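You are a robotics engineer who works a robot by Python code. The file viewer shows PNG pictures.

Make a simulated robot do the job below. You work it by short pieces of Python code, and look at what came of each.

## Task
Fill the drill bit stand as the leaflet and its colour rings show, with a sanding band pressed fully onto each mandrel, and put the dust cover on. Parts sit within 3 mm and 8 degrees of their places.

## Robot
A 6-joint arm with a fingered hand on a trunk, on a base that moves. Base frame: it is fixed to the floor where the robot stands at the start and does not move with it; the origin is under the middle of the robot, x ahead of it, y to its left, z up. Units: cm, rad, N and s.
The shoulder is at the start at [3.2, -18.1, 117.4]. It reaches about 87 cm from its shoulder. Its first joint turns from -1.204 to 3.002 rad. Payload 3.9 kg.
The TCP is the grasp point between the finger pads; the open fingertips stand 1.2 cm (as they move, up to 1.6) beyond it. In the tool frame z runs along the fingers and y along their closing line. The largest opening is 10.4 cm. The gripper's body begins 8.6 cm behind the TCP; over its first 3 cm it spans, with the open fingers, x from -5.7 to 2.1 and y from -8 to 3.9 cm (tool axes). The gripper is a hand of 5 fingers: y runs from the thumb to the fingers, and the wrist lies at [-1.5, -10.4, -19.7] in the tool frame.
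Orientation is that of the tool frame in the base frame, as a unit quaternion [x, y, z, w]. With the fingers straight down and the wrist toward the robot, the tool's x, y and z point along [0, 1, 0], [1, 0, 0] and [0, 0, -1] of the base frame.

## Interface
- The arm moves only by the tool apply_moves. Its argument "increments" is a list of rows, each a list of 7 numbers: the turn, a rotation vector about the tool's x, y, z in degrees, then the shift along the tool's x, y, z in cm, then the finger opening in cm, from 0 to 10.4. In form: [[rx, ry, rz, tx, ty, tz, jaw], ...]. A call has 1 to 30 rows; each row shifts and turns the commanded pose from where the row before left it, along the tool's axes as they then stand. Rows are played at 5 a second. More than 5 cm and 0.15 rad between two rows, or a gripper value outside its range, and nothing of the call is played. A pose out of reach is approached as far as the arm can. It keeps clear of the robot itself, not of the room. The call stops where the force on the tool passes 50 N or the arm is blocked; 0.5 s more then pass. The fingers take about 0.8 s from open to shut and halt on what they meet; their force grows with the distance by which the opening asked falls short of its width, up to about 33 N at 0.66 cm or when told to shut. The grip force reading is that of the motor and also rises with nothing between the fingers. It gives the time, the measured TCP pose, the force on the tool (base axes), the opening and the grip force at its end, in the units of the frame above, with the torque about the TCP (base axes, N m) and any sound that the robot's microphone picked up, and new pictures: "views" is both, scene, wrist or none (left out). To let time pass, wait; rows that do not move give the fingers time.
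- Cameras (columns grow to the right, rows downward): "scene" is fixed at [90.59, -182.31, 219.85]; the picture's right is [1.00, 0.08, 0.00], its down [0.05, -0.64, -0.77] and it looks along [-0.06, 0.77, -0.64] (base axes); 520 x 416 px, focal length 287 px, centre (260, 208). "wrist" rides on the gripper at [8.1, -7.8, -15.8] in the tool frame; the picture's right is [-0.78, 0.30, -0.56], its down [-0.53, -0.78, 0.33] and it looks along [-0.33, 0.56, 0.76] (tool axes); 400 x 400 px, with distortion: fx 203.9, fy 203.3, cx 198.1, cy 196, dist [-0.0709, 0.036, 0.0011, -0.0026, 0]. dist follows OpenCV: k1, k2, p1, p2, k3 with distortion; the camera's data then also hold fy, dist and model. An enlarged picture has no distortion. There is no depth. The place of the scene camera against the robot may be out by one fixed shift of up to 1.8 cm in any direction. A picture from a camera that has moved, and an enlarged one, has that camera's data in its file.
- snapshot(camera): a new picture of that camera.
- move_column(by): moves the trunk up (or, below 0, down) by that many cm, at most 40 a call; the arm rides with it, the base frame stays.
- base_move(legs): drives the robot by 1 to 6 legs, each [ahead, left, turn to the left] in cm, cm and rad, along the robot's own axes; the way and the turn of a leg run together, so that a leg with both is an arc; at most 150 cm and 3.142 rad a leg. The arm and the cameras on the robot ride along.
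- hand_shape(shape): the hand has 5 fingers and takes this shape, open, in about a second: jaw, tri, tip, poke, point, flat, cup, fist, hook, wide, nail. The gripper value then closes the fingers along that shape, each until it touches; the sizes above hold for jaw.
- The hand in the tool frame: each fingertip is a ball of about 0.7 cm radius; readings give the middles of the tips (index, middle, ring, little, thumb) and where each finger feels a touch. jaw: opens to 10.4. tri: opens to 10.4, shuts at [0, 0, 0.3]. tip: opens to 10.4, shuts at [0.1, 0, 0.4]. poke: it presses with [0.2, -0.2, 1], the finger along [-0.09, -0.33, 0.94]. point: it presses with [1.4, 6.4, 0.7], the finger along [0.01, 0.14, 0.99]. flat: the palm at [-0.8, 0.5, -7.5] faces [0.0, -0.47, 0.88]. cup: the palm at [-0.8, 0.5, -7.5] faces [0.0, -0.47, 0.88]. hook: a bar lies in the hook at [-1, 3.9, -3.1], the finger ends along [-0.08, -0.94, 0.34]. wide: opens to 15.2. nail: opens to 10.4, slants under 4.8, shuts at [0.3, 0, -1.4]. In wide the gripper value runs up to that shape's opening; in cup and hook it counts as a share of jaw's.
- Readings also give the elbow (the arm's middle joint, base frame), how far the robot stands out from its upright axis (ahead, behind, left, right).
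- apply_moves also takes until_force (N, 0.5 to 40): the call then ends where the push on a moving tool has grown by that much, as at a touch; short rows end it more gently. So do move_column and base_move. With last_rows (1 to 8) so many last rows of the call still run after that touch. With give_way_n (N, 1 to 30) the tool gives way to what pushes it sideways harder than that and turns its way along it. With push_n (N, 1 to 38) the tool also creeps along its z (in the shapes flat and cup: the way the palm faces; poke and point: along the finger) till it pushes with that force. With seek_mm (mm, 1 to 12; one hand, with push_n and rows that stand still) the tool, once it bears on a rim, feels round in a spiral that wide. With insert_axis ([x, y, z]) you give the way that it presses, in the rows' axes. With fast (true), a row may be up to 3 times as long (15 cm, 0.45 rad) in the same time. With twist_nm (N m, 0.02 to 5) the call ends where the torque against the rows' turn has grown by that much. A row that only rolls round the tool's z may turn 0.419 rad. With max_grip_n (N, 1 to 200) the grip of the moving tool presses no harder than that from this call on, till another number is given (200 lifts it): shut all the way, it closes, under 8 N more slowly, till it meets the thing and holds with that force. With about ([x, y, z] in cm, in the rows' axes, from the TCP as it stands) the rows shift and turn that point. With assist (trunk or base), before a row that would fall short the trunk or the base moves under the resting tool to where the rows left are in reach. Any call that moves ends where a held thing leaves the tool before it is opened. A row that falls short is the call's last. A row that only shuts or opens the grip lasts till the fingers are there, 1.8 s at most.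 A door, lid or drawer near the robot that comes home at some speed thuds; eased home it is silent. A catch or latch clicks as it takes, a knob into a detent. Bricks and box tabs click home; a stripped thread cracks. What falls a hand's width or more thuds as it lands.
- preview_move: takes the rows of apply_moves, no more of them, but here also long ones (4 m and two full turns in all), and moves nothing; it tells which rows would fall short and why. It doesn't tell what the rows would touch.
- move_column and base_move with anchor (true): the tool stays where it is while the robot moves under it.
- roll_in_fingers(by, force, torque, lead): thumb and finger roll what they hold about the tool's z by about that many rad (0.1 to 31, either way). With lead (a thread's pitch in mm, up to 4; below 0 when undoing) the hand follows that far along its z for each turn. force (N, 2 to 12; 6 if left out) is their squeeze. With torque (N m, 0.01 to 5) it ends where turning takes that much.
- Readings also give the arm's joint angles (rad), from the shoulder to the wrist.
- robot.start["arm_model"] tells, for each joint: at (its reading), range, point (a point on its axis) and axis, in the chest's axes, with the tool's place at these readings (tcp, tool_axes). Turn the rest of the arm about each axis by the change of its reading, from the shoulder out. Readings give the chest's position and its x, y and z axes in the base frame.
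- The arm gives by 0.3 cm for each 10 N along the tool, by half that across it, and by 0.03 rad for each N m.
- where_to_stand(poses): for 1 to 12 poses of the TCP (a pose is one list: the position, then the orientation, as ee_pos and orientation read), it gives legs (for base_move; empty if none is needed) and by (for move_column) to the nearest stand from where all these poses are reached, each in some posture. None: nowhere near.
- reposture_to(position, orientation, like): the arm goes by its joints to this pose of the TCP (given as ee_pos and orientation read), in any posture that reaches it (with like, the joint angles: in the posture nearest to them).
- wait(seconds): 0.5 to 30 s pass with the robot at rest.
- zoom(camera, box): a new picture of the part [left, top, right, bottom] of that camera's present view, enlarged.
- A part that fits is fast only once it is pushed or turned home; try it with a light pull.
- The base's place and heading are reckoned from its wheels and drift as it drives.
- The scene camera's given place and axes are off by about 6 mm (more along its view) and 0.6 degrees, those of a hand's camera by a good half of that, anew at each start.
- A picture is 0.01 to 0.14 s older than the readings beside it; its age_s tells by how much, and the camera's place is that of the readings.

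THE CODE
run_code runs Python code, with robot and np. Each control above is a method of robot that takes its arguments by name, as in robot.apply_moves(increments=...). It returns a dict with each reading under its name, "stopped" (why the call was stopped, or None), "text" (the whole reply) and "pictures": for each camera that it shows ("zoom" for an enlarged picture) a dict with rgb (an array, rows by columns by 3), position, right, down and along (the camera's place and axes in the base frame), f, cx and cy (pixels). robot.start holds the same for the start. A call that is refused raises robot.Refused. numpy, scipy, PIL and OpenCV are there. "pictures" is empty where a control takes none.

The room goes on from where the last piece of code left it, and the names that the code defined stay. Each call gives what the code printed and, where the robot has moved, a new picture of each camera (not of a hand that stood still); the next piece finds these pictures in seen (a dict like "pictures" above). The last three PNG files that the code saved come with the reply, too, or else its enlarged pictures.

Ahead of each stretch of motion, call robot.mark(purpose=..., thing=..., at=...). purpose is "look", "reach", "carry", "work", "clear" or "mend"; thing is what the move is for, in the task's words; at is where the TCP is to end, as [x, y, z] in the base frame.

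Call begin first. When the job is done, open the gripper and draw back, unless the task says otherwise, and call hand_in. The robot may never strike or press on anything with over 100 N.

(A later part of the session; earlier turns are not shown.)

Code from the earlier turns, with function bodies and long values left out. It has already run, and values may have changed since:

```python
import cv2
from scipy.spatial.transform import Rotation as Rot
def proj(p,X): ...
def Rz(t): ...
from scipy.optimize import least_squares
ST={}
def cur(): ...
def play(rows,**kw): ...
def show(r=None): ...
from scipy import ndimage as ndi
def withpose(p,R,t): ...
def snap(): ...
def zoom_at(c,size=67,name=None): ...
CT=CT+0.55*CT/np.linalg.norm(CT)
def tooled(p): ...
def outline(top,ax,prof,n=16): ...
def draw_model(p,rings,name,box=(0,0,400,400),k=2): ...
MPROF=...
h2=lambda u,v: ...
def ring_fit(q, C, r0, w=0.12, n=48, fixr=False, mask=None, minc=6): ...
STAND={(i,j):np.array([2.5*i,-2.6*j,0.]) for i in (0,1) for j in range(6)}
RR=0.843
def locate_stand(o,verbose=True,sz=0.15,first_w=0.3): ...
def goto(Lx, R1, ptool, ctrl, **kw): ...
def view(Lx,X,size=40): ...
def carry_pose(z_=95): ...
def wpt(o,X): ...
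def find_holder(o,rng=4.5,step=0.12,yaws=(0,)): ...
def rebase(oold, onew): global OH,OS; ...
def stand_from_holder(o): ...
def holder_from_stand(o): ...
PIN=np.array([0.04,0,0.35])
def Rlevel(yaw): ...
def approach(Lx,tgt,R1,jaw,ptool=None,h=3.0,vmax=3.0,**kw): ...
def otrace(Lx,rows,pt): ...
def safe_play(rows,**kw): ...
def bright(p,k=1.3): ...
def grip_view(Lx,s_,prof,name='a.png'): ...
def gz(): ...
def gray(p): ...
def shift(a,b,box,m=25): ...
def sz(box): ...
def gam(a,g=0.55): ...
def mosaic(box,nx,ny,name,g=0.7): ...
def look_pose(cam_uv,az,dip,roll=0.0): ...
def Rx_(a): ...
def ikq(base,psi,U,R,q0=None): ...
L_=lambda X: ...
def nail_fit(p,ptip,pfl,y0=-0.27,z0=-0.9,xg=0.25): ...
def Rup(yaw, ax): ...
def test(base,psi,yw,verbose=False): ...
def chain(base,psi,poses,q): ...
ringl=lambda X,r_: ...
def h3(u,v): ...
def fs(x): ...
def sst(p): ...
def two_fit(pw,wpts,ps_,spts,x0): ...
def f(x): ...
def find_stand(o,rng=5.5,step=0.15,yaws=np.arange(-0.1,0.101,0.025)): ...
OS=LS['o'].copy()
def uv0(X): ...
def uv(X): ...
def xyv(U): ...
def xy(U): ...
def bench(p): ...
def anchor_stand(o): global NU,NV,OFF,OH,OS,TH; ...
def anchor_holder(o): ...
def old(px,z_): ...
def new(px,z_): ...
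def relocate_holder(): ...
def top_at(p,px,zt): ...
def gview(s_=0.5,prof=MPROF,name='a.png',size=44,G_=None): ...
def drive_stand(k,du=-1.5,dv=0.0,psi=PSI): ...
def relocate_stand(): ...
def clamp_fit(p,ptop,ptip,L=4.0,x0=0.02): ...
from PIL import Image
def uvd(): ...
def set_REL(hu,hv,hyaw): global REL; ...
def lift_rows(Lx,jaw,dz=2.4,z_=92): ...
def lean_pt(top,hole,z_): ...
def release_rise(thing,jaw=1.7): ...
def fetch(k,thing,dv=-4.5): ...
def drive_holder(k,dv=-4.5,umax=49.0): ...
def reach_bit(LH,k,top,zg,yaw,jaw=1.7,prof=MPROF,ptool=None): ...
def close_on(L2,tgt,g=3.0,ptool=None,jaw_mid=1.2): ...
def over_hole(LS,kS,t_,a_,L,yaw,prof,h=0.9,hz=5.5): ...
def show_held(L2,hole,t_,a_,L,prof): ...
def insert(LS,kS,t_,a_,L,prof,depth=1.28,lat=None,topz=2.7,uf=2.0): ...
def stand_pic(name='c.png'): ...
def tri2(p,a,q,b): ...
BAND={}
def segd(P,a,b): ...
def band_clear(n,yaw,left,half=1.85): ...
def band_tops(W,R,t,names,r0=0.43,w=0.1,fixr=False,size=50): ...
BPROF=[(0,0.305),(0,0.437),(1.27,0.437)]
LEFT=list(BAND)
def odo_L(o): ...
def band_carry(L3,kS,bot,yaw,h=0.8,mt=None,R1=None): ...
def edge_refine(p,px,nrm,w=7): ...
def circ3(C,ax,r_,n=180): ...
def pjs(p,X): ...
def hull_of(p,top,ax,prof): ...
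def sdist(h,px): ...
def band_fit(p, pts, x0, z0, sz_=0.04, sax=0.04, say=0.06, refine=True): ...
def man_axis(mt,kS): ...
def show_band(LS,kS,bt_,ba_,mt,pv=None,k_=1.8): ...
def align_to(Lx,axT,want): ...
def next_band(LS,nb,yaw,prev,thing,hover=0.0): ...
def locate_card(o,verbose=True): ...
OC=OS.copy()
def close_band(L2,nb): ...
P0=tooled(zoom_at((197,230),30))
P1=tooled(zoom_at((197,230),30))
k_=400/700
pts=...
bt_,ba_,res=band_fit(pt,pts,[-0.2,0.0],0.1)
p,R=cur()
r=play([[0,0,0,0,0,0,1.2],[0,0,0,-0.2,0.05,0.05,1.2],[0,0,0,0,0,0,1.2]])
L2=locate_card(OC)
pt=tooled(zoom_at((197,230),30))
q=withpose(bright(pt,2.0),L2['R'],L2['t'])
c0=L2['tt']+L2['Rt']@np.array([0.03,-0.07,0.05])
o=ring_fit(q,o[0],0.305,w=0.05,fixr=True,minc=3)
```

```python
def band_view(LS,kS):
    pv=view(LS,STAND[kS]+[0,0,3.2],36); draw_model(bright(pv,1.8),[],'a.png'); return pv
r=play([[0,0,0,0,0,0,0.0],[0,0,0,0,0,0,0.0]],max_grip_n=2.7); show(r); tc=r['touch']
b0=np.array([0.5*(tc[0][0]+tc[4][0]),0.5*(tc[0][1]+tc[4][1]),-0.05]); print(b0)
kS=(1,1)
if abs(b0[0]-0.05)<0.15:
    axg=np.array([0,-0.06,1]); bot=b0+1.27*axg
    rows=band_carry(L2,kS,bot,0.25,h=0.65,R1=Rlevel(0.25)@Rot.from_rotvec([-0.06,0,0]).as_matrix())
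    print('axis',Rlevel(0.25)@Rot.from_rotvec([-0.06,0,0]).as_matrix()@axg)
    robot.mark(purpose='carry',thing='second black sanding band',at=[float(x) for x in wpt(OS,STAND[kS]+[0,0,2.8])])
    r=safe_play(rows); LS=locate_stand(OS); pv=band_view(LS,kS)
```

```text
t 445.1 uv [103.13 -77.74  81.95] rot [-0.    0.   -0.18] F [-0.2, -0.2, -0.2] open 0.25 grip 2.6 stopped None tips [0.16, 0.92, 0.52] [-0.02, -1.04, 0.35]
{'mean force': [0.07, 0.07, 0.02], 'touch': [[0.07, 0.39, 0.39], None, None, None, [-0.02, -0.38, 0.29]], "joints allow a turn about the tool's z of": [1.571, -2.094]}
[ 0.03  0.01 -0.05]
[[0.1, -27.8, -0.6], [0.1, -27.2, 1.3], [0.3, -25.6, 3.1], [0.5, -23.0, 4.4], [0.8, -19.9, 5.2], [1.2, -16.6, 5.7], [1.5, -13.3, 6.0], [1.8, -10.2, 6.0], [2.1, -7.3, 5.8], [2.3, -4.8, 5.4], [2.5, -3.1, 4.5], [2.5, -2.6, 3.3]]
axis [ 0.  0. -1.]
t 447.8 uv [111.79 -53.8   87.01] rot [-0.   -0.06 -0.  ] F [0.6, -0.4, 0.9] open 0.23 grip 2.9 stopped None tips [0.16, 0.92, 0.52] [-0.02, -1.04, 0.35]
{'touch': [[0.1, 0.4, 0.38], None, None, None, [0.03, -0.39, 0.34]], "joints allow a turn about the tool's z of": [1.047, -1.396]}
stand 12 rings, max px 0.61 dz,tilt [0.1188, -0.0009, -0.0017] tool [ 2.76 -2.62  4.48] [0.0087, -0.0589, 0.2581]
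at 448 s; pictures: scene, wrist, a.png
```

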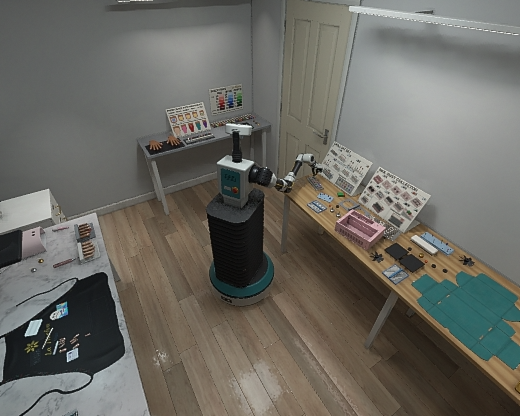

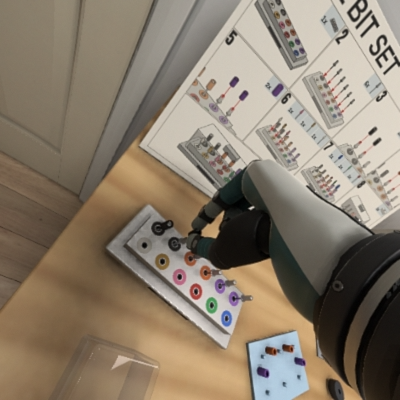

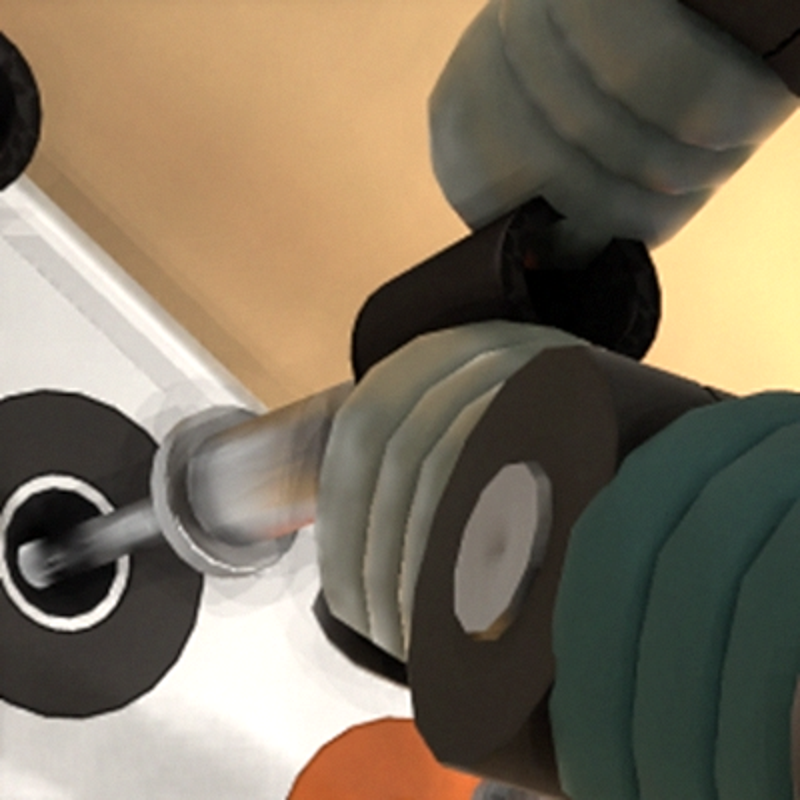

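```python
def man_fit(p,kS,pts_fl,pts_dr):
    def mk(x): mt=STAND[kS]+[x[0],x[1],2.7]; return mt,man_axis(mt,kS)
    def f(x):
        mt,ax=mk(x); h1=hull_of(p,mt,ax,[(1.23,0.42),(1.36,0.42)]); h2_=hull_of(p,mt,ax,[(0,0.19),(0.1,0.28),(1.23,0.28)])
        return np.r_[[sdist(h1,q)/0.7 for q in pts_fl],[sdist(h2_,q)/0.7 for q in pts_dr],x/0.5]
    s=least_squares(f,[0,0.],jac=lambda x:np.array([(f(x+d)-f(x-d))/0.004 for d in np.eye(2)*0.002]).T,loss='soft_l1'); return mk(s.x)[0],s.fun
H=lambda L:[h2(*q) for q in L]
bt_,ba_,res=band_fit(tooled(pv),H([(352,372),(353,335),(365,305),(392,282),(440,255),(490,224),(520,205),(648,252),(659,280),(661,310),(652,343)]),b0[:2],b0[2]); print(bt_,ba_,np.round(res,1))
mt,res=man_fit(pv,kS,H([(215,405),(185,420),(160,450),(151,490),(160,530),(185,561),(220,576),(255,572)]),H([(290,403),(330,387),(290,532)])); print(mt-STAND[kS],np.round(res,1))
bot=bt_+1.27*ba_; print('band bottom - drum top',LS['tt']+LS['Rt']@bot-mt,'axis',LS['Rt']@ba_)
_=show_band(LS,kS,bt_,ba_,mt,pv)
p_=withpose(zoom_at((228,285),66),LS['R'],LS['t']); MV=p_; Image.fromarray(bright(p_,1.3)['rgb']).resize((800,800),Image.BICUBIC).save('b.png')
```

```text
[ 0.08  0.03 -0.06] [-0.05 -0.09  0.99] [ 0.2  0.1 -0.7  0.4  0.   0.1  0.4 -1.1  0.1  0.7  0.2 -0.2 -1.1 -1. ]
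[ 0.18 -0.18  2.7 ] [-0.2 -2.3 -2.2  0.   1.2  0.3 -1.2 -0.4  0.9  0.9  2.   0.4 -0.4]
band bottom - drum top [0.07 0.18 0.57] axis [-0.02 -0.05 -1.  ]
at 448 s; pictures: a.png, c.png, b.png
```

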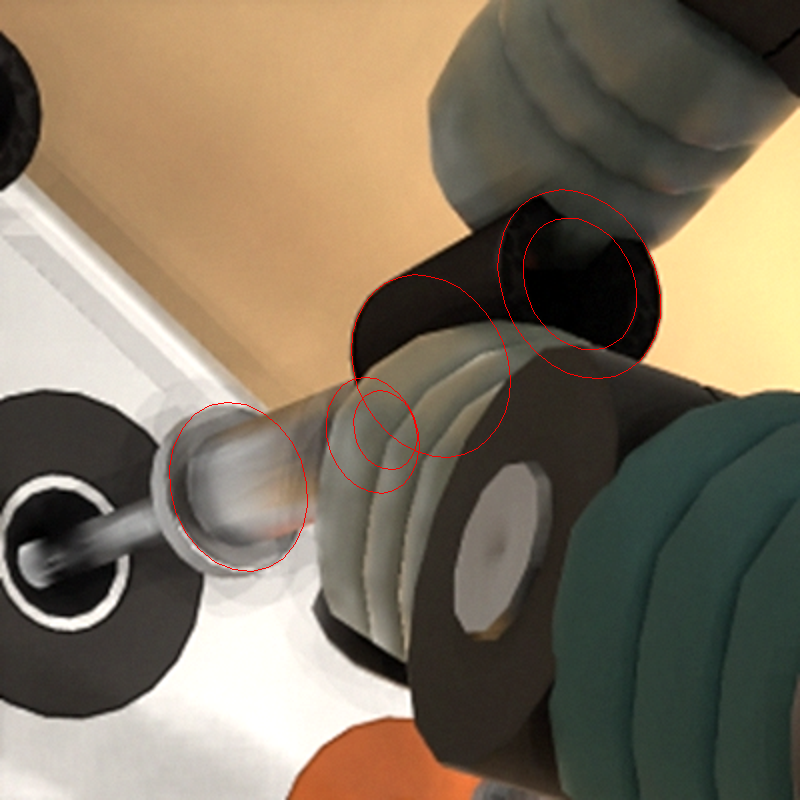

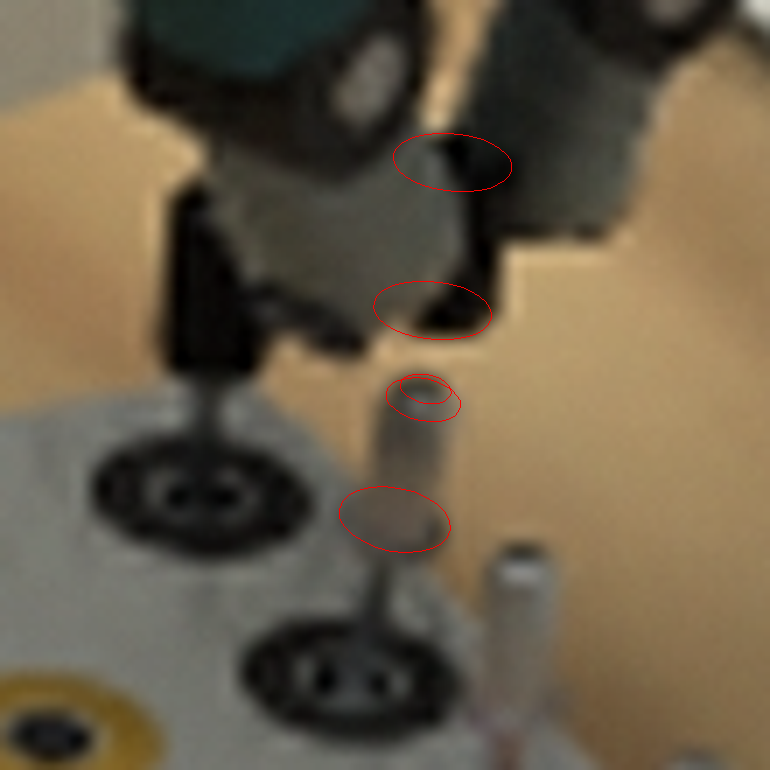

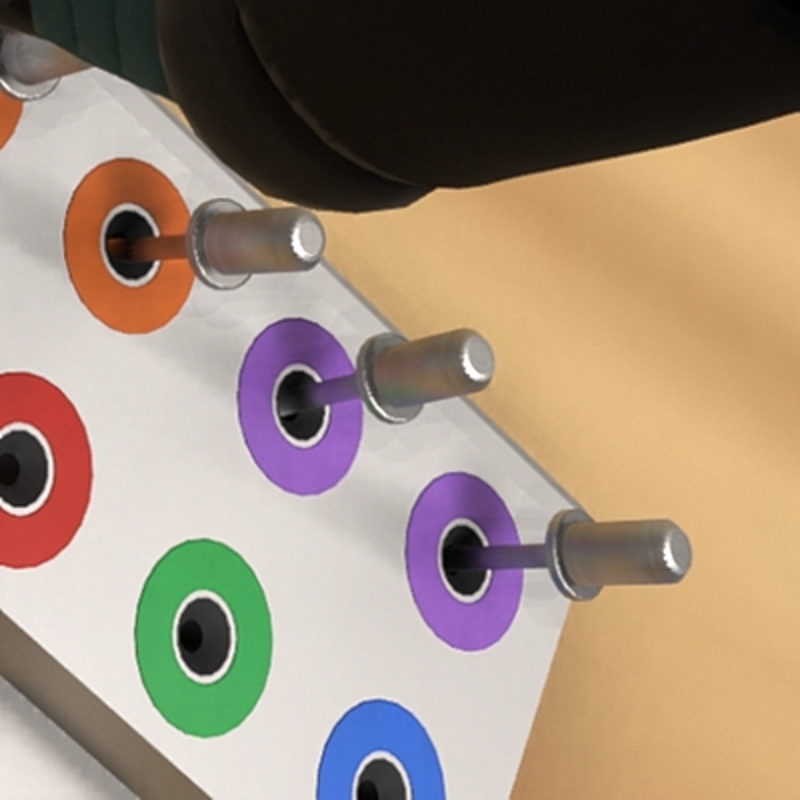

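```python
MT={k_:top_at(MV,px,2.7) for k_,px in {(1,3):(311,239),(1,4):(478,357),(1,5):(679,550)}.items()}; print({k_:v-STAND[k_] for k_,v in MT.items()})
def slip_on(LS,kS,bt_,ba_,mt,corr=(0,0),uf=3.0,deep=1.55):
    bot=bt_+1.27*ba_; mt=mt+[corr[0],corr[1],0]; ax=man_axis(mt,kS); cen=STAND[kS]
    R1=align_to(LS,ba_,0.5*(ax+[0,0,-1])); 
    rows=goto(LS,R1,bot,[mt+[0,0,0.45],mt+[0,0,0.3]],jaw=0.0,nmin=3)
    lean=(mt-cen)[:2]
    for dz,w in ((0.15,0),(0.2,0),(0.25,0),(0.25,0.15),(0.25,0.2),(0.25,0.2),(0.2,0.1),(0.15,0),(deep-1.4,0)):
        rows.append([0,0,0,*map(float,R1.T@np.r_[-w*lean,-dz]),0.0])
    r=safe_play(rows,until_force=uf)
    L2=locate_stand(OS); print('band bottom (if no slip)',L2['tt']+L2['Rt']@bot-cen)
    pv=view(L2,cen+[0,0,2.3],36); draw_model(bright(pv,1.8),[],'a.png')
    return L2,r
LS,r=slip_on(LS,kS,bt_,ba_,mt,corr=(-0.08,0.04))
```

```text
{(1, 3): array([-0.14, -0.17,  2.7 ]), (1, 4): array([0.2 , 0.21, 2.7 ]), (1, 5): array([ 0.22, -0.2 ,  2.7 ])}
t 450.0 uv [111.32 -54.04  86.38] rot [ 0.07 -0.07 -0.  ] F [0.9, -1.1, 0.6] open 0.23 grip 2.8 stopped stopped in row 8: the force on the tool changed by as much as was asked; the commanded pose now lies on the row's line, as far along as the tool got tips [0.16, 0.92, 0.52] [-0.02, -1.04, 0.35]
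{'touch': [[0.14, 0.37, 0.52], None, None, None, [0.02, -0.4, 0.32]], "joints allow a turn about the tool's z of": [1.222, -1.396], 'stopped in row 8': "the force on the tool changed by as much as was asked; the commanded pose now lies on the row's line, as far along as the tool got"}
stand 12 rings, max px 0.67 dz,tilt [-0.0077, -0.0013, -0.0039] tool [ 2.43 -3.    3.78] [0.0774, -0.0698, 0.2568]
band bottom (if no slip) [-0.08 -0.29  2.57]
at 450 s; pictures: scene, wrist, a.png
```

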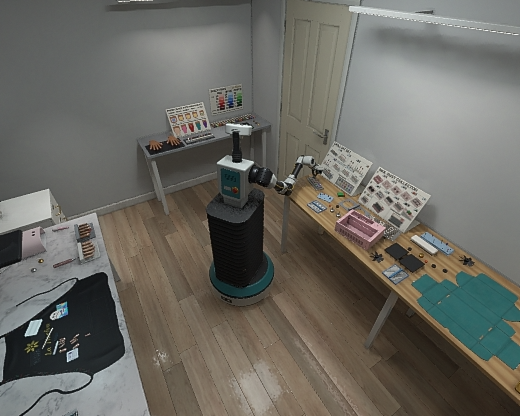

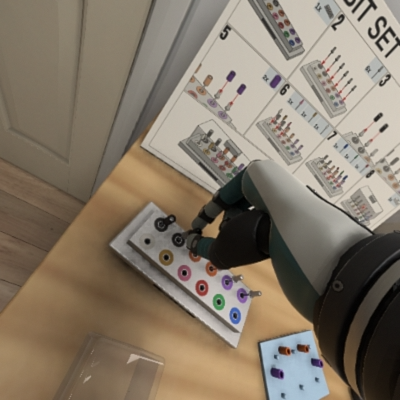

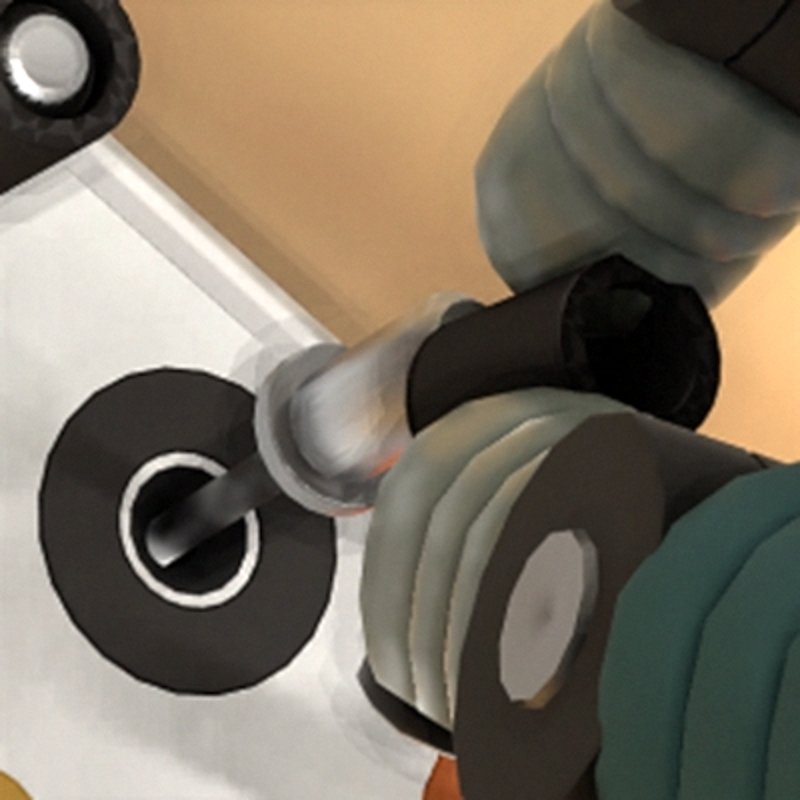

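```python
p,R=cur(); robot.mark(purpose='mend',thing='second black sanding band',at=[float(x) for x in p+[0,0,0.5]])
e0=np.array(ST['ee_pos']); t0_=LS['tt'].copy()
r=safe_play([[0,0,0,*map(float,LS['Rt'].T@np.array(d)),0.0] for d in [(0,0,0.25),(0.12,0.2,0.15),(0.08,0.12,0.05)]])
LS=locate_stand(OS); print('moved',LS['tt']-t0_,Rz(-OS[3]).apply(np.array(ST['ee_pos'])-e0)); pv=band_view(LS,kS)
s=sst(sz([314,177,326,187])); c=proj(s,STAND[kS]+[0,0,2.6]).astype(int); draw_model(bright(s,1.3),[],'c.png',box=(c[0]-55,c[1]-55,c[0]+55,c[1]+55),k=7)
```

```text
t 450.8 uv [111.65 -53.71  86.83] rot [ 0.07 -0.07 -0.  ] F [-0.5, 0.1, 0.1] open 0.23 grip 2.4 stopped None tips [0.16, 0.92, 0.52] [-0.02, -1.04, 0.35]
{'touch': [[0.12, 0.42, 0.49], None, None, None, [-0.03, -0.33, 0.25]], "joints allow a turn about the tool's z of": [1.222, -1.396]}
stand 12 rings, max px 0.63 dz,tilt [0.0259, -0.001, -0.0026] tool [ 2.62 -2.63  4.16] [0.0762, -0.0686, 0.2569]
moved [0.19 0.37 0.38] [0.24 0.4  0.45]
at 451 s; pictures: scene, wrist, a.png, c.png
```

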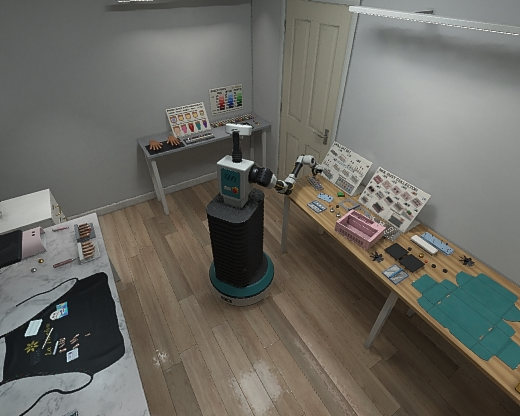

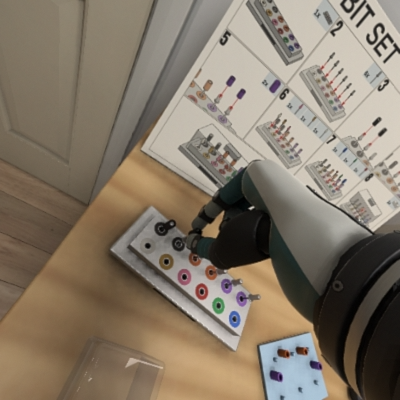

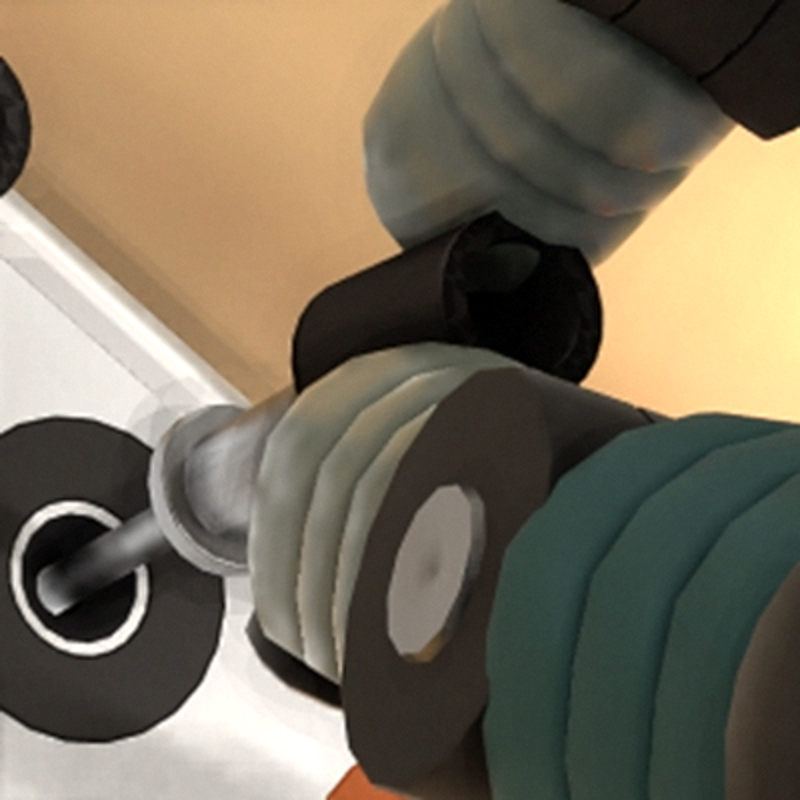

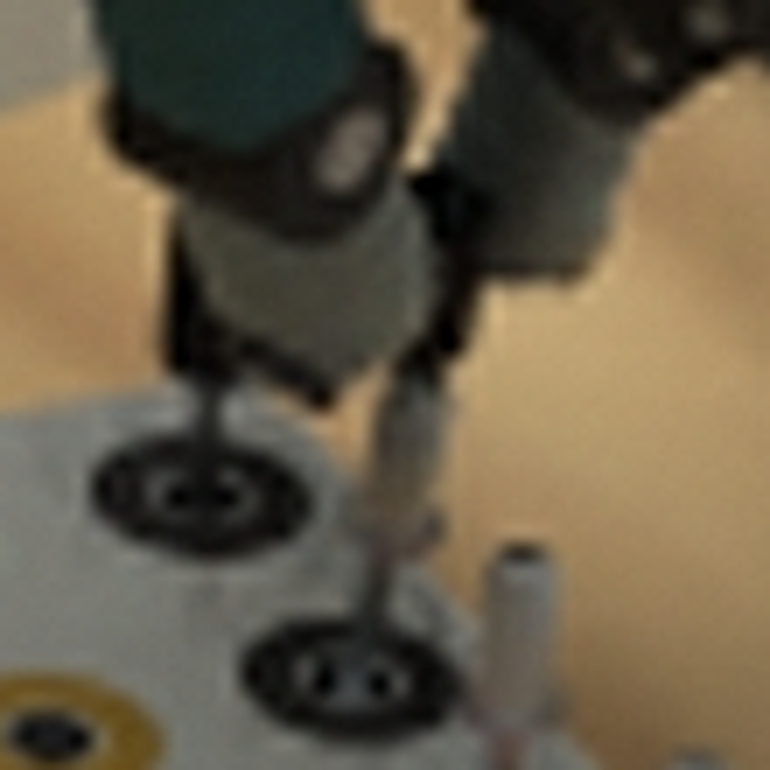

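```python
def scene_cal(box=[314,177,326,187]):
    # scene zoom, with its small picture-to-picture shift taken out by the stand's rings
    s=sst(sz(box)); im=cv2.GaussianBlur(s['rgb'].astype(np.float32),(0,0),0.8); best=[]
    ks=[(0,1),(0,2),(0,3),(0,4),(0,5)]; Pi=np.vstack([pjs(s,circ3(STAND[k],np.array([0,0,1.]),RR-0.07,24)) for k in ks]); Po=np.vstack([pjs(s,circ3(STAND[k],np.array([0,0,1.]),RR+0.07,24)) for k in ks])
    sat=im.max(2)-im.min(2)
    for dx in np.arange(-3,3.01,0.2):
        for dy in np.arange(-3,3.01,0.2):
            best.append((np.mean(ndi.map_coordinates(sat,[Pi[:,1]+dy,Pi[:,0]+dx],order=1)-ndi.map_coordinates(sat,[Po[:,1]+dy,Po[:,0]+dx],order=1)),dx,dy))
    _,dx,dy=max(best); s['cx']+=dx; s['cy']+=dy; print('scene shift',round(dx,1),round(dy,1)); return s
def show_band(LS,kS,bt_,ba_,mt,pv=None,k_=1.8):
    o_=outline(LS['tt']+LS['Rt']@bt_,LS['Rt']@ba_,BPROF,n=32)+outline(mt,man_axis(mt,kS),MPROF[:3],n=24)
    if pv is None: pv=view(LS,STAND[kS]+[0,0,3.0],36)
    draw_model(bright(pv,k_),o_,'a.png')
    s=scene_cal(); c=proj(s,STAND[kS]+[0,0,2.6]).astype(int); draw_model(bright(s,1.3),o_[1:]+outline(STAND[kS],np.array([0,0,1.]),[(0,RR)],n=32),'c.png',box=(c[0]-55,c[1]-55,c[0]+55,c[1]+55),k=7)
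    return pv,s
bt_,ba_,res=band_fit(tooled(pv),H([(293,385),(294,345),(304,312),(330,287),(380,264),(430,240),(470,220),(588,262),(600,295),(602,330),(593,365)]),[0.08,0.05],-0.21,sz_=0.06,sax=0.1,say=0.1); print(bt_,ba_,np.round(res,1))
mt,res=man_fit(pv,kS,H([(212,405),(183,418),(158,448),(149,487),(157,527),(182,559),(217,575),(245,573)]),H([(265,404),(290,390)])); print(mt-STAND[kS],np.round(res,1))
bot=bt_+1.27*ba_; print('band bottom - drum top',LS['tt']+LS['Rt']@bot-mt,'axis',LS['Rt']@ba_)
_=show_band(LS,kS,bt_,ba_,mt,pv)
```

```text
[ 0.12 -0.02 -0.2 ] [-0.02 -0.02  1.  ] [-0.1  0.6 -0.4 -0.1 -0.1  0.6 -1.2  0.6  0.1 -0.4 -0.4  0.2 -0.2  0.1]
[ 0.2  -0.08  2.7 ] [ 0.4  0.3 -1.6 -0.2  1.6  1.  -1.2 -3.2 -0.3 -0.7  0.4 -0.2]
band bottom - drum top [-0.09  0.22  0.39] axis [ 0.04  0.06 -1.  ]
scene shift 0.4 0.2
at 451 s; pictures: a.png, c.png
```

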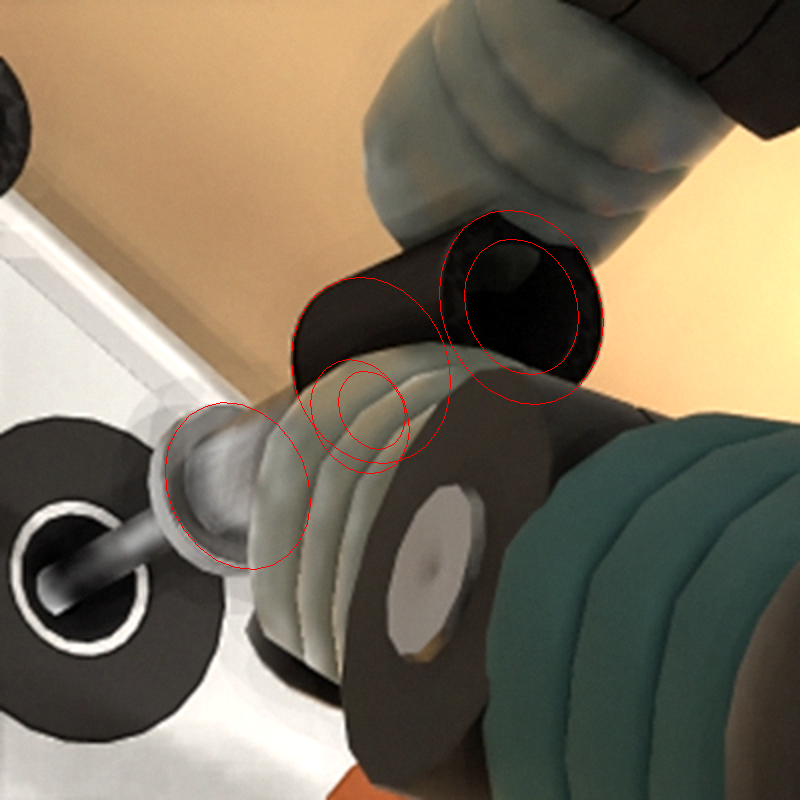

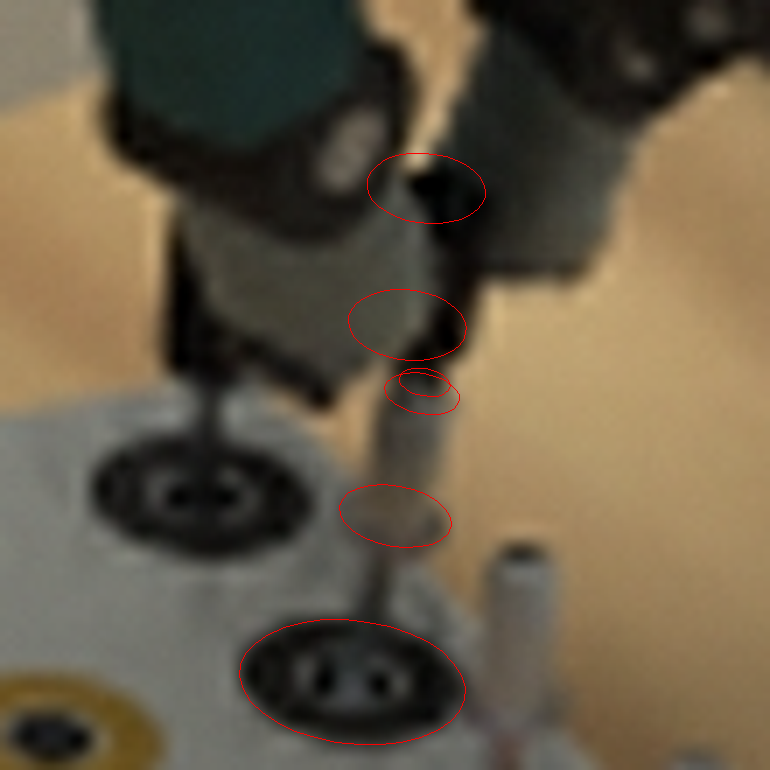

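```python
los=(bt_-CT)/np.linalg.norm(bt_-CT); bt_=bt_+0.1*los; bot=bt_+1.27*ba_; mt=mt+[-0.04,0.02,0]
def nudge(LS,ds,**kw):
    e0=np.array(ST['ee_pos']); r=play([[0,0,0,*map(float,LS['Rt'].T@np.array(d,float)),0.0] for d in ds],**kw); show(r)
    L2=locate_stand(OS,verbose=False); print('asked',np.sum(ds,0),'moved',L2['tt']-LS['tt'],'by joints',Rz(-OS[3]).apply(np.array(ST['ee_pos'])-e0)); return L2
d=LS['tt']+LS['Rt']@bot-mt; print(d)
LS=nudge(LS,[(-d[0]*0.85,-d[1]*0.85,-0.1),(0,0,0)])
print('band bottom - drum top',LS['tt']+LS['Rt']@bot-mt)
_=show_band(LS,kS,bt_,ba_,mt)
```

```text
[0.   0.17 0.32]
t 451.4 uv [111.67 -53.75  86.81] rot [ 0.07 -0.07 -0.  ] F [1.1, 0.6, 0.5] open 0.23 grip 2.7 stopped None tips [0.16, 0.92, 0.52] [-0.02, -1.04, 0.35]
{'touch': [[0.16, 0.42, 0.47], None, None, None, [0.08, -0.41, 0.32]], "joints allow a turn about the tool's z of": [1.222, -1.396]}
asked [-0.   -0.15 -0.1 ] moved [-0.01 -0.14 -0.12] by joints [ 0.02 -0.04 -0.02]
band bottom - drum top [-0.    0.03  0.19]
scene shift 0.4 0.2
at 451 s; pictures: scene, wrist, a.png, c.png
```

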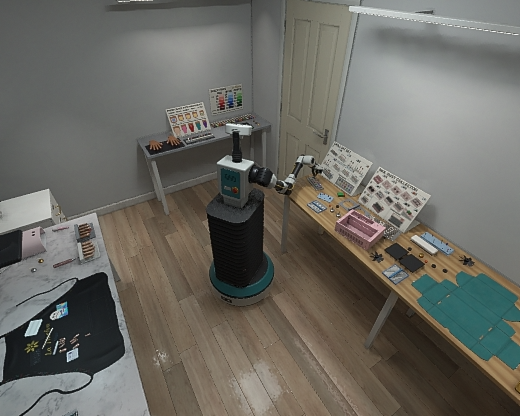

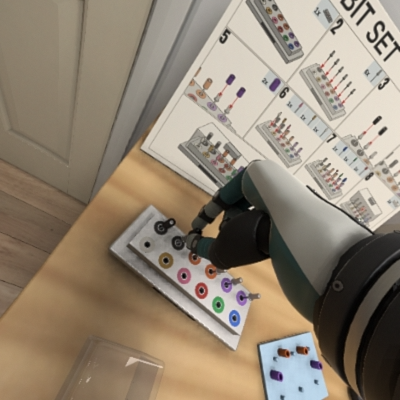

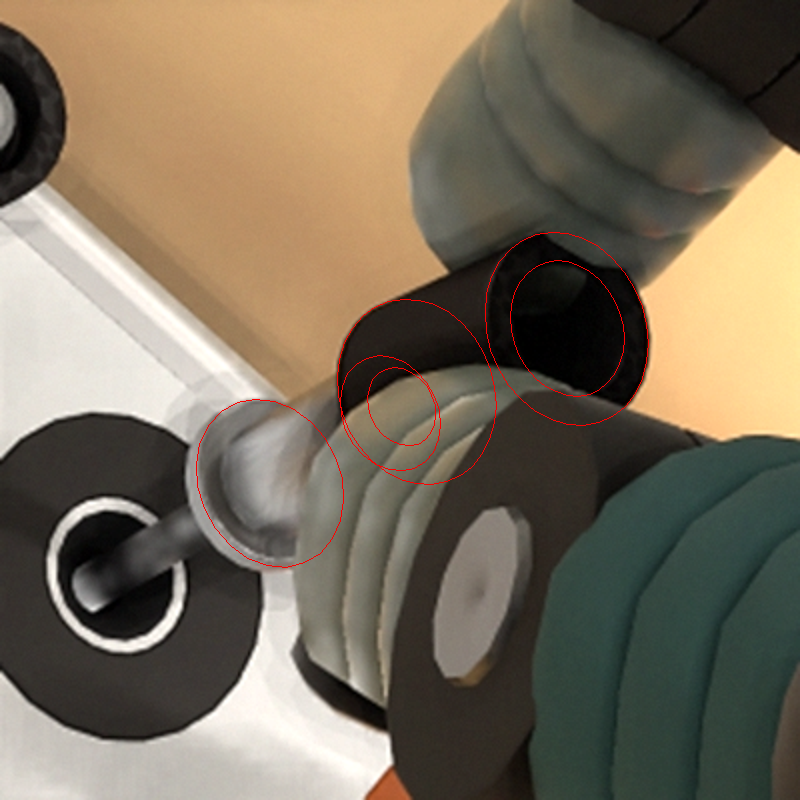

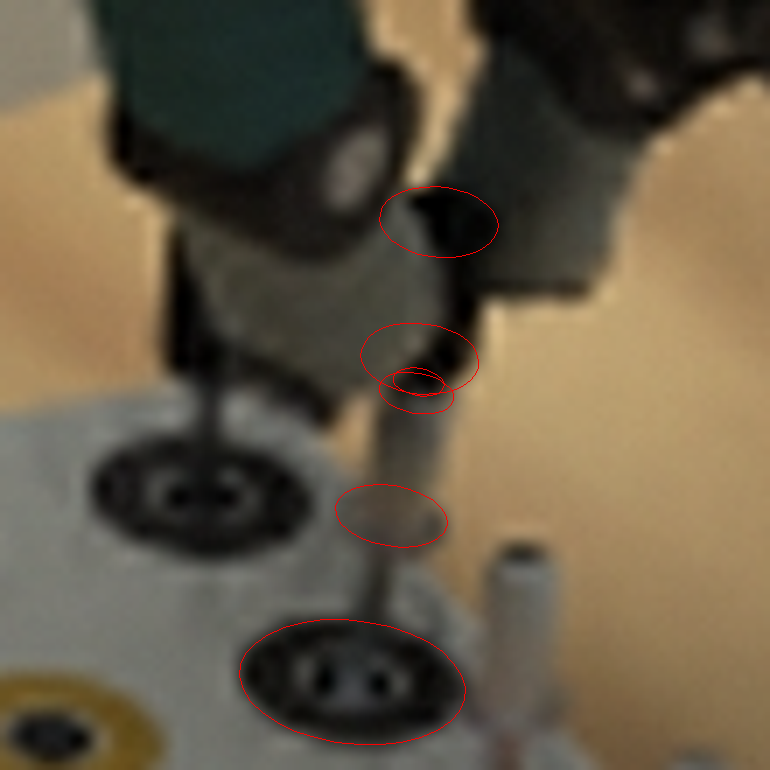

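```python
def press_band(LS,kS,bt_,ba_,mt,thing,uf=3.0,lat=(0,0)):
    bot=bt_+1.27*ba_; cen=STAND[kS]; lean=(mt-cen)[:2]; h=(LS['tt']+LS['Rt']@bot)[2]
    robot.mark(purpose='work',thing=thing,at=[float(x) for x in wpt(OS,cen+[0,0,2.7])])
    tot=h-1.46+0.4; n=int(np.ceil(tot/0.22)); ds=[np.r_[(-0.12*lean if i>=3 else np.zeros(2))+(np.array(lat) if i==0 else 0),-tot/n] for i in range(n)]
    r=play([[0,0,0,*map(float,LS['Rt'].T@d),0.0] for d in ds],until_force=uf); show(r)
    L2=locate_stand(OS); print('band bottom (if no slip)',L2['tt']+L2['Rt']@bot-cen,'HEARD',r.get('heard'))
    pv=view(L2,cen+[0,0,2.3],36); draw_model(bright(pv,1.8),[],'a.png')
    return L2,r
LS,r=press_band(LS,kS,bt_,ba_,mt,'second black sanding band')
```

```text
t 454.0 uv [111.51 -53.86  85.24] rot [ 0.07 -0.07 -0.  ] F [0.1, 0.0, 0.7] open 0.23 grip 3.0 stopped stopped in row 9: the force on the tool changed by as much as was asked; the commanded pose now lies on the row's line, as far along as the tool got tips [0.16, 0.92, 0.52] [-0.02, -1.04, 0.35]
{'touch': [[0.11, 0.35, 0.44], None, None, None, [0.07, -0.39, 0.2]], "joints allow a turn about the tool's z of": [1.047, -1.396], 'heard': 'snap', 'stopped in row 9': "the force on the tool changed by as much as was asked; the commanded pose now lies on the row's line, as far along as the tool got"}
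stand 11 rings, max px 0.88 dz,tilt [0.0304, -0.0003, -0.0013] tool [ 2.51 -2.79  2.54] [0.0771, -0.0677, 0.2557]
band bottom (if no slip) [ 0.05 -0.04  1.4 ] HEARD snap
at 454 s; pictures: scene, wrist, a.png
```

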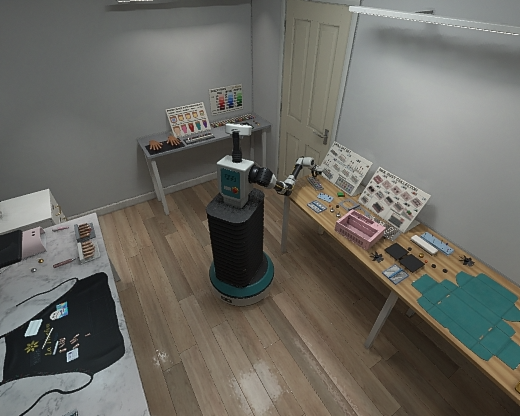

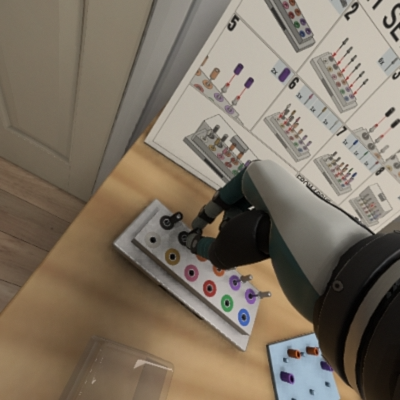

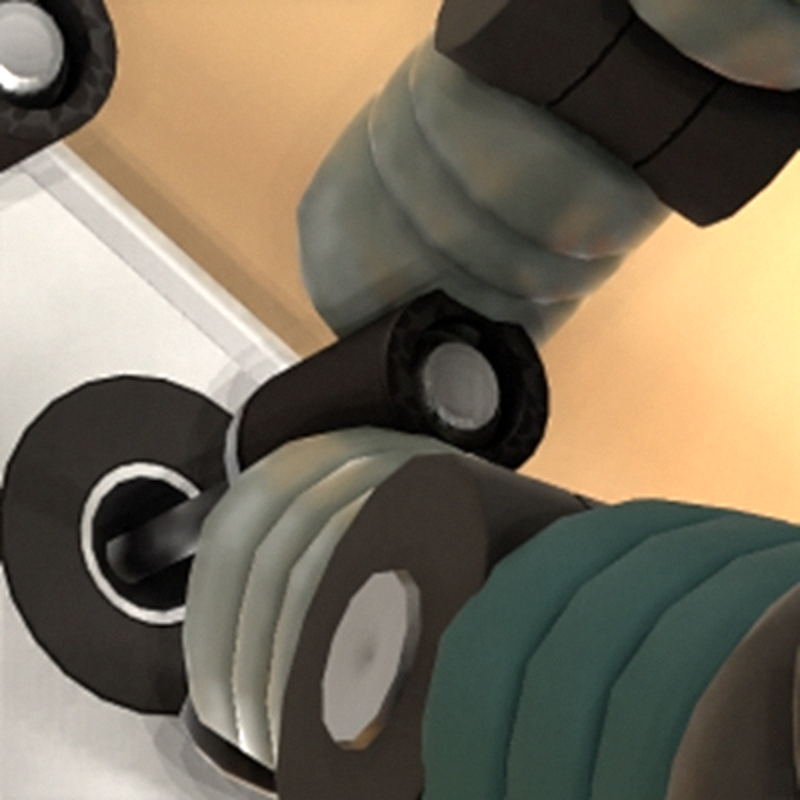

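```python
def next_band(LS,nb,yaw,prev,thing,bias=(0.12,-0.1,-0.05)):
    p,R=cur(); robot.mark(purpose='clear',thing=prev,at=[float(x) for x in p+[0,0,3]])
    play([[0,0,0,0,0,0,1.7]])
    tgt=BAND[nb]-[0,0,0.3]+np.array(bias); p0=LS['tt']+LS['Rt']@PIN
    rows=goto(LS,Rlevel(yaw),PIN,[p0+[0,0,4.5],p0+[0,-1,6],np.r_[tgt[:2],7.5]+[0,1,0],tgt+[0,0,6],tgt+[0,0,3.5],tgt],jaw=1.7,vmax=3.6,rot_span=(0.1,0.8))
    last=np.array(rows[-1]); rows=rows[:-1]+[list(map(float,np.r_[last[:6]*w,last[6]])) for w in (0.65,0.35)]
    print(np.round(otrace(LS,rows,PIN),1).tolist())
    robot.mark(purpose='reach',thing=thing,at=[float(x) for x in wpt(OS,tgt+[0,0,0.35])])
    safe_play(rows)
    L2=locate_card(OC); print('off',L2['Rt'].T@(BAND[nb]-[0,0,0.33]-L2['tt'])-PIN)
    pv=view(L2,BAND[nb]-[0,0,0.5],44); draw_model(bright(pv,1.5),outline(BAND[nb],np.array([0,0,-1.]),BPROF,n=32),'a.png')
    return L2
nb='o2'
L2=next_band(LS,nb,0.25,'second black sanding band','first orange sanding band')
```

```text
[[2.5, -2.8, 3.5], [2.6, -3.7, 5.1], [2.6, -6.0, 6.2], [2.7, -8.9, 6.7], [2.8, -12.0, 6.8], [2.9, -15.4, 6.6], [3.0, -18.7, 6.2], [3.1, -21.7, 5.5], [3.1, -24.4, 4.2], [3.2, -25.8, 2.2], [3.2, -26.1, 0.3], [3.2, -26.1, -0.5], [3.2, -26.1, -1.0]]
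t 458.5 uv [106.07 -76.54  81.93] rot [ 0.    0.   -0.02] F [0.4, 0.1, -0.6] open 1.51 grip 0.0 stopped None tips [-0.08, 1.62, 0.53] [0.04, -1.58, 0.25]
{"joints allow a turn about the tool's z of": [1.92, -1.571]}
card 3 bands, max px 0.1 shift [0.037, 0.263, 0.08, 0.0, -0.001, -0.008]
off [-0.17  0.18 -0.09]
at 458 s; pictures: scene, wrist, a.png
```

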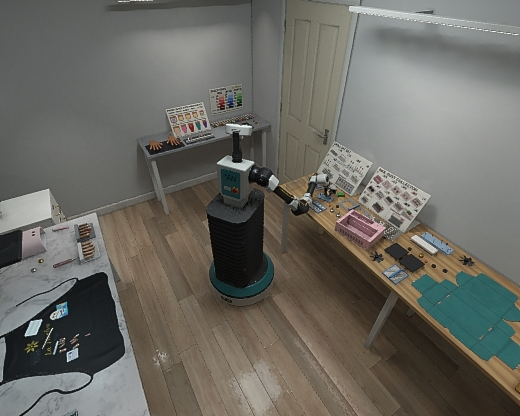

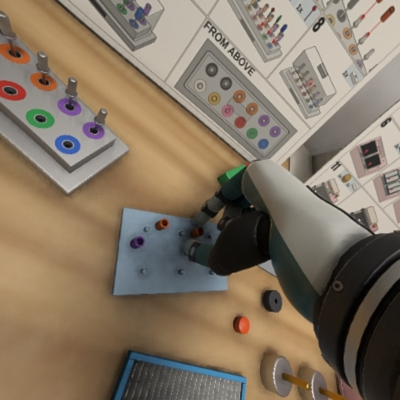

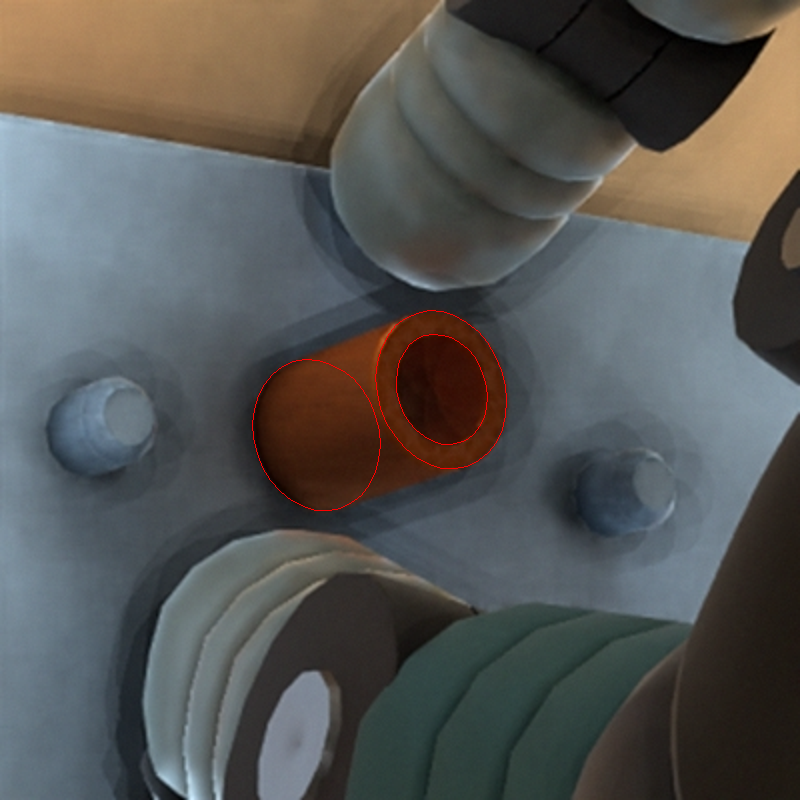

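```python
def close_band(L2,nb):
    off=L2['Rt'].T@(BAND[nb]-[0,0,0.35]-L2['tt'])-PIN+[0,0.03,0]
    r=play([[0,0,0,*map(float,off),1.2],[0,0,0,0,0,0,1.2],[0,0,0,0,0,0,0.0],[0,0,0,0,0,0,0.0]],max_grip_n=2.7); show(r)
    LEFT.remove(nb)
    try: L3=locate_card(OC)
    except Exception as e: L3=dict(L2); L3['tt']=L2['tt']+L2['Rt']@off; L3['t']=L2['t']+L2['Rt']@off; L3['W']=snap(); print('by dead reckoning')
    b0=L3['Rt'].T@(BAND[nb]-L3['tt']); print('band top was at (tool)',b0)
    tc=r['touch']; b0=np.array([0.5*(tc[0][0]+tc[4][0]),0.5*(tc[0][1]+tc[4][1]),b0[2]]); print(b0)
    pt=tooled(zoom_at((197,230),30)); draw_model(bright(pt,1.8),outline(b0,np.array([0,0,1.]),BPROF,n=32),'b.png')
    return L3,b0
def carry_band(L3,b0,kS,thing,mt=None,h=0.75,yaw=0.25):
    axg=np.array([0,-0.06,1]); bot=b0+1.27*axg
    rows=band_carry(L3,kS,bot,yaw,h=h,mt=mt,R1=Rlevel(yaw)@Rot.from_rotvec([-0.06,0,0]).as_matrix())
    robot.mark(purpose='carry',thing=thing,at=[float(x) for x in wpt(OS,STAND[kS]+[0,0,2.8])])
    safe_play(rows); Lx=locate_stand(OS); return Lx,band_view(Lx,kS)
L3,b0=close_band(L2,nb)
kS=(1,2)
if abs(b0[0]-0.05)<0.15: LS,pv=carry_band(L3,b0,kS,'first orange sanding band')
```

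```text
t 460.2 uv [106.47 -76.79  82.1 ] rot [ 0.    0.   -0.02] F [0.4, 0.2, -0.8] open 0.49 grip 2.5 stopped None tips [0.12, 0.87, 0.42] [-0.04, -0.95, 0.33]
{'mean force': [-0.09, 0.12, 0.45], 'touch': [[0.15, 0.46, 0.33], None, None, None, [0.12, -0.38, 0.29]], "joints allow a turn about the tool's z of": [1.92, -1.571]}
card 2 bands, max px 0.01 shift [0.03, 0.217, 0.057, -0.0, -0.0, -0.008]
band top was at (tool) [ 0.05 -0.13 -0.01]
[ 0.14  0.04 -0.01]
[[3.1, -25.8, -0.5], [3.1, -25.3, 1.6], [3.0, -23.4, 3.6], [2.9, -20.5, 5.0], [2.8, -17.1, 5.7], [2.7, -13.7, 6.0], [2.6, -10.5, 6.0], [2.6, -7.7, 5.6], [2.5, -5.7, 4.7], [2.5, -5.2, 3.4]]
t 462.6 uv [110.93 -56.63  87.38] rot [-0.01 -0.05 -0.01] F [-0.6, 0.3, 1.0] open 0.49 grip 2.1 stopped None tips [0.12, 0.87, 0.42] [-0.04, -0.95, 0.33]
{'touch': [[0.13, 0.43, 0.4], None, None, None, [0.09, -0.42, 0.27]], "joints allow a turn about the tool's z of": [1.222, -1.571]}
stand 12 rings, max px 0.76 dz,tilt [0.026, -0.0007, -0.0004] tool [ 2.55 -5.55  4.67] [0.0017, -0.0587, 0.2555]
at 463 s; pictures: scene, wrist, b.png, a.png
```

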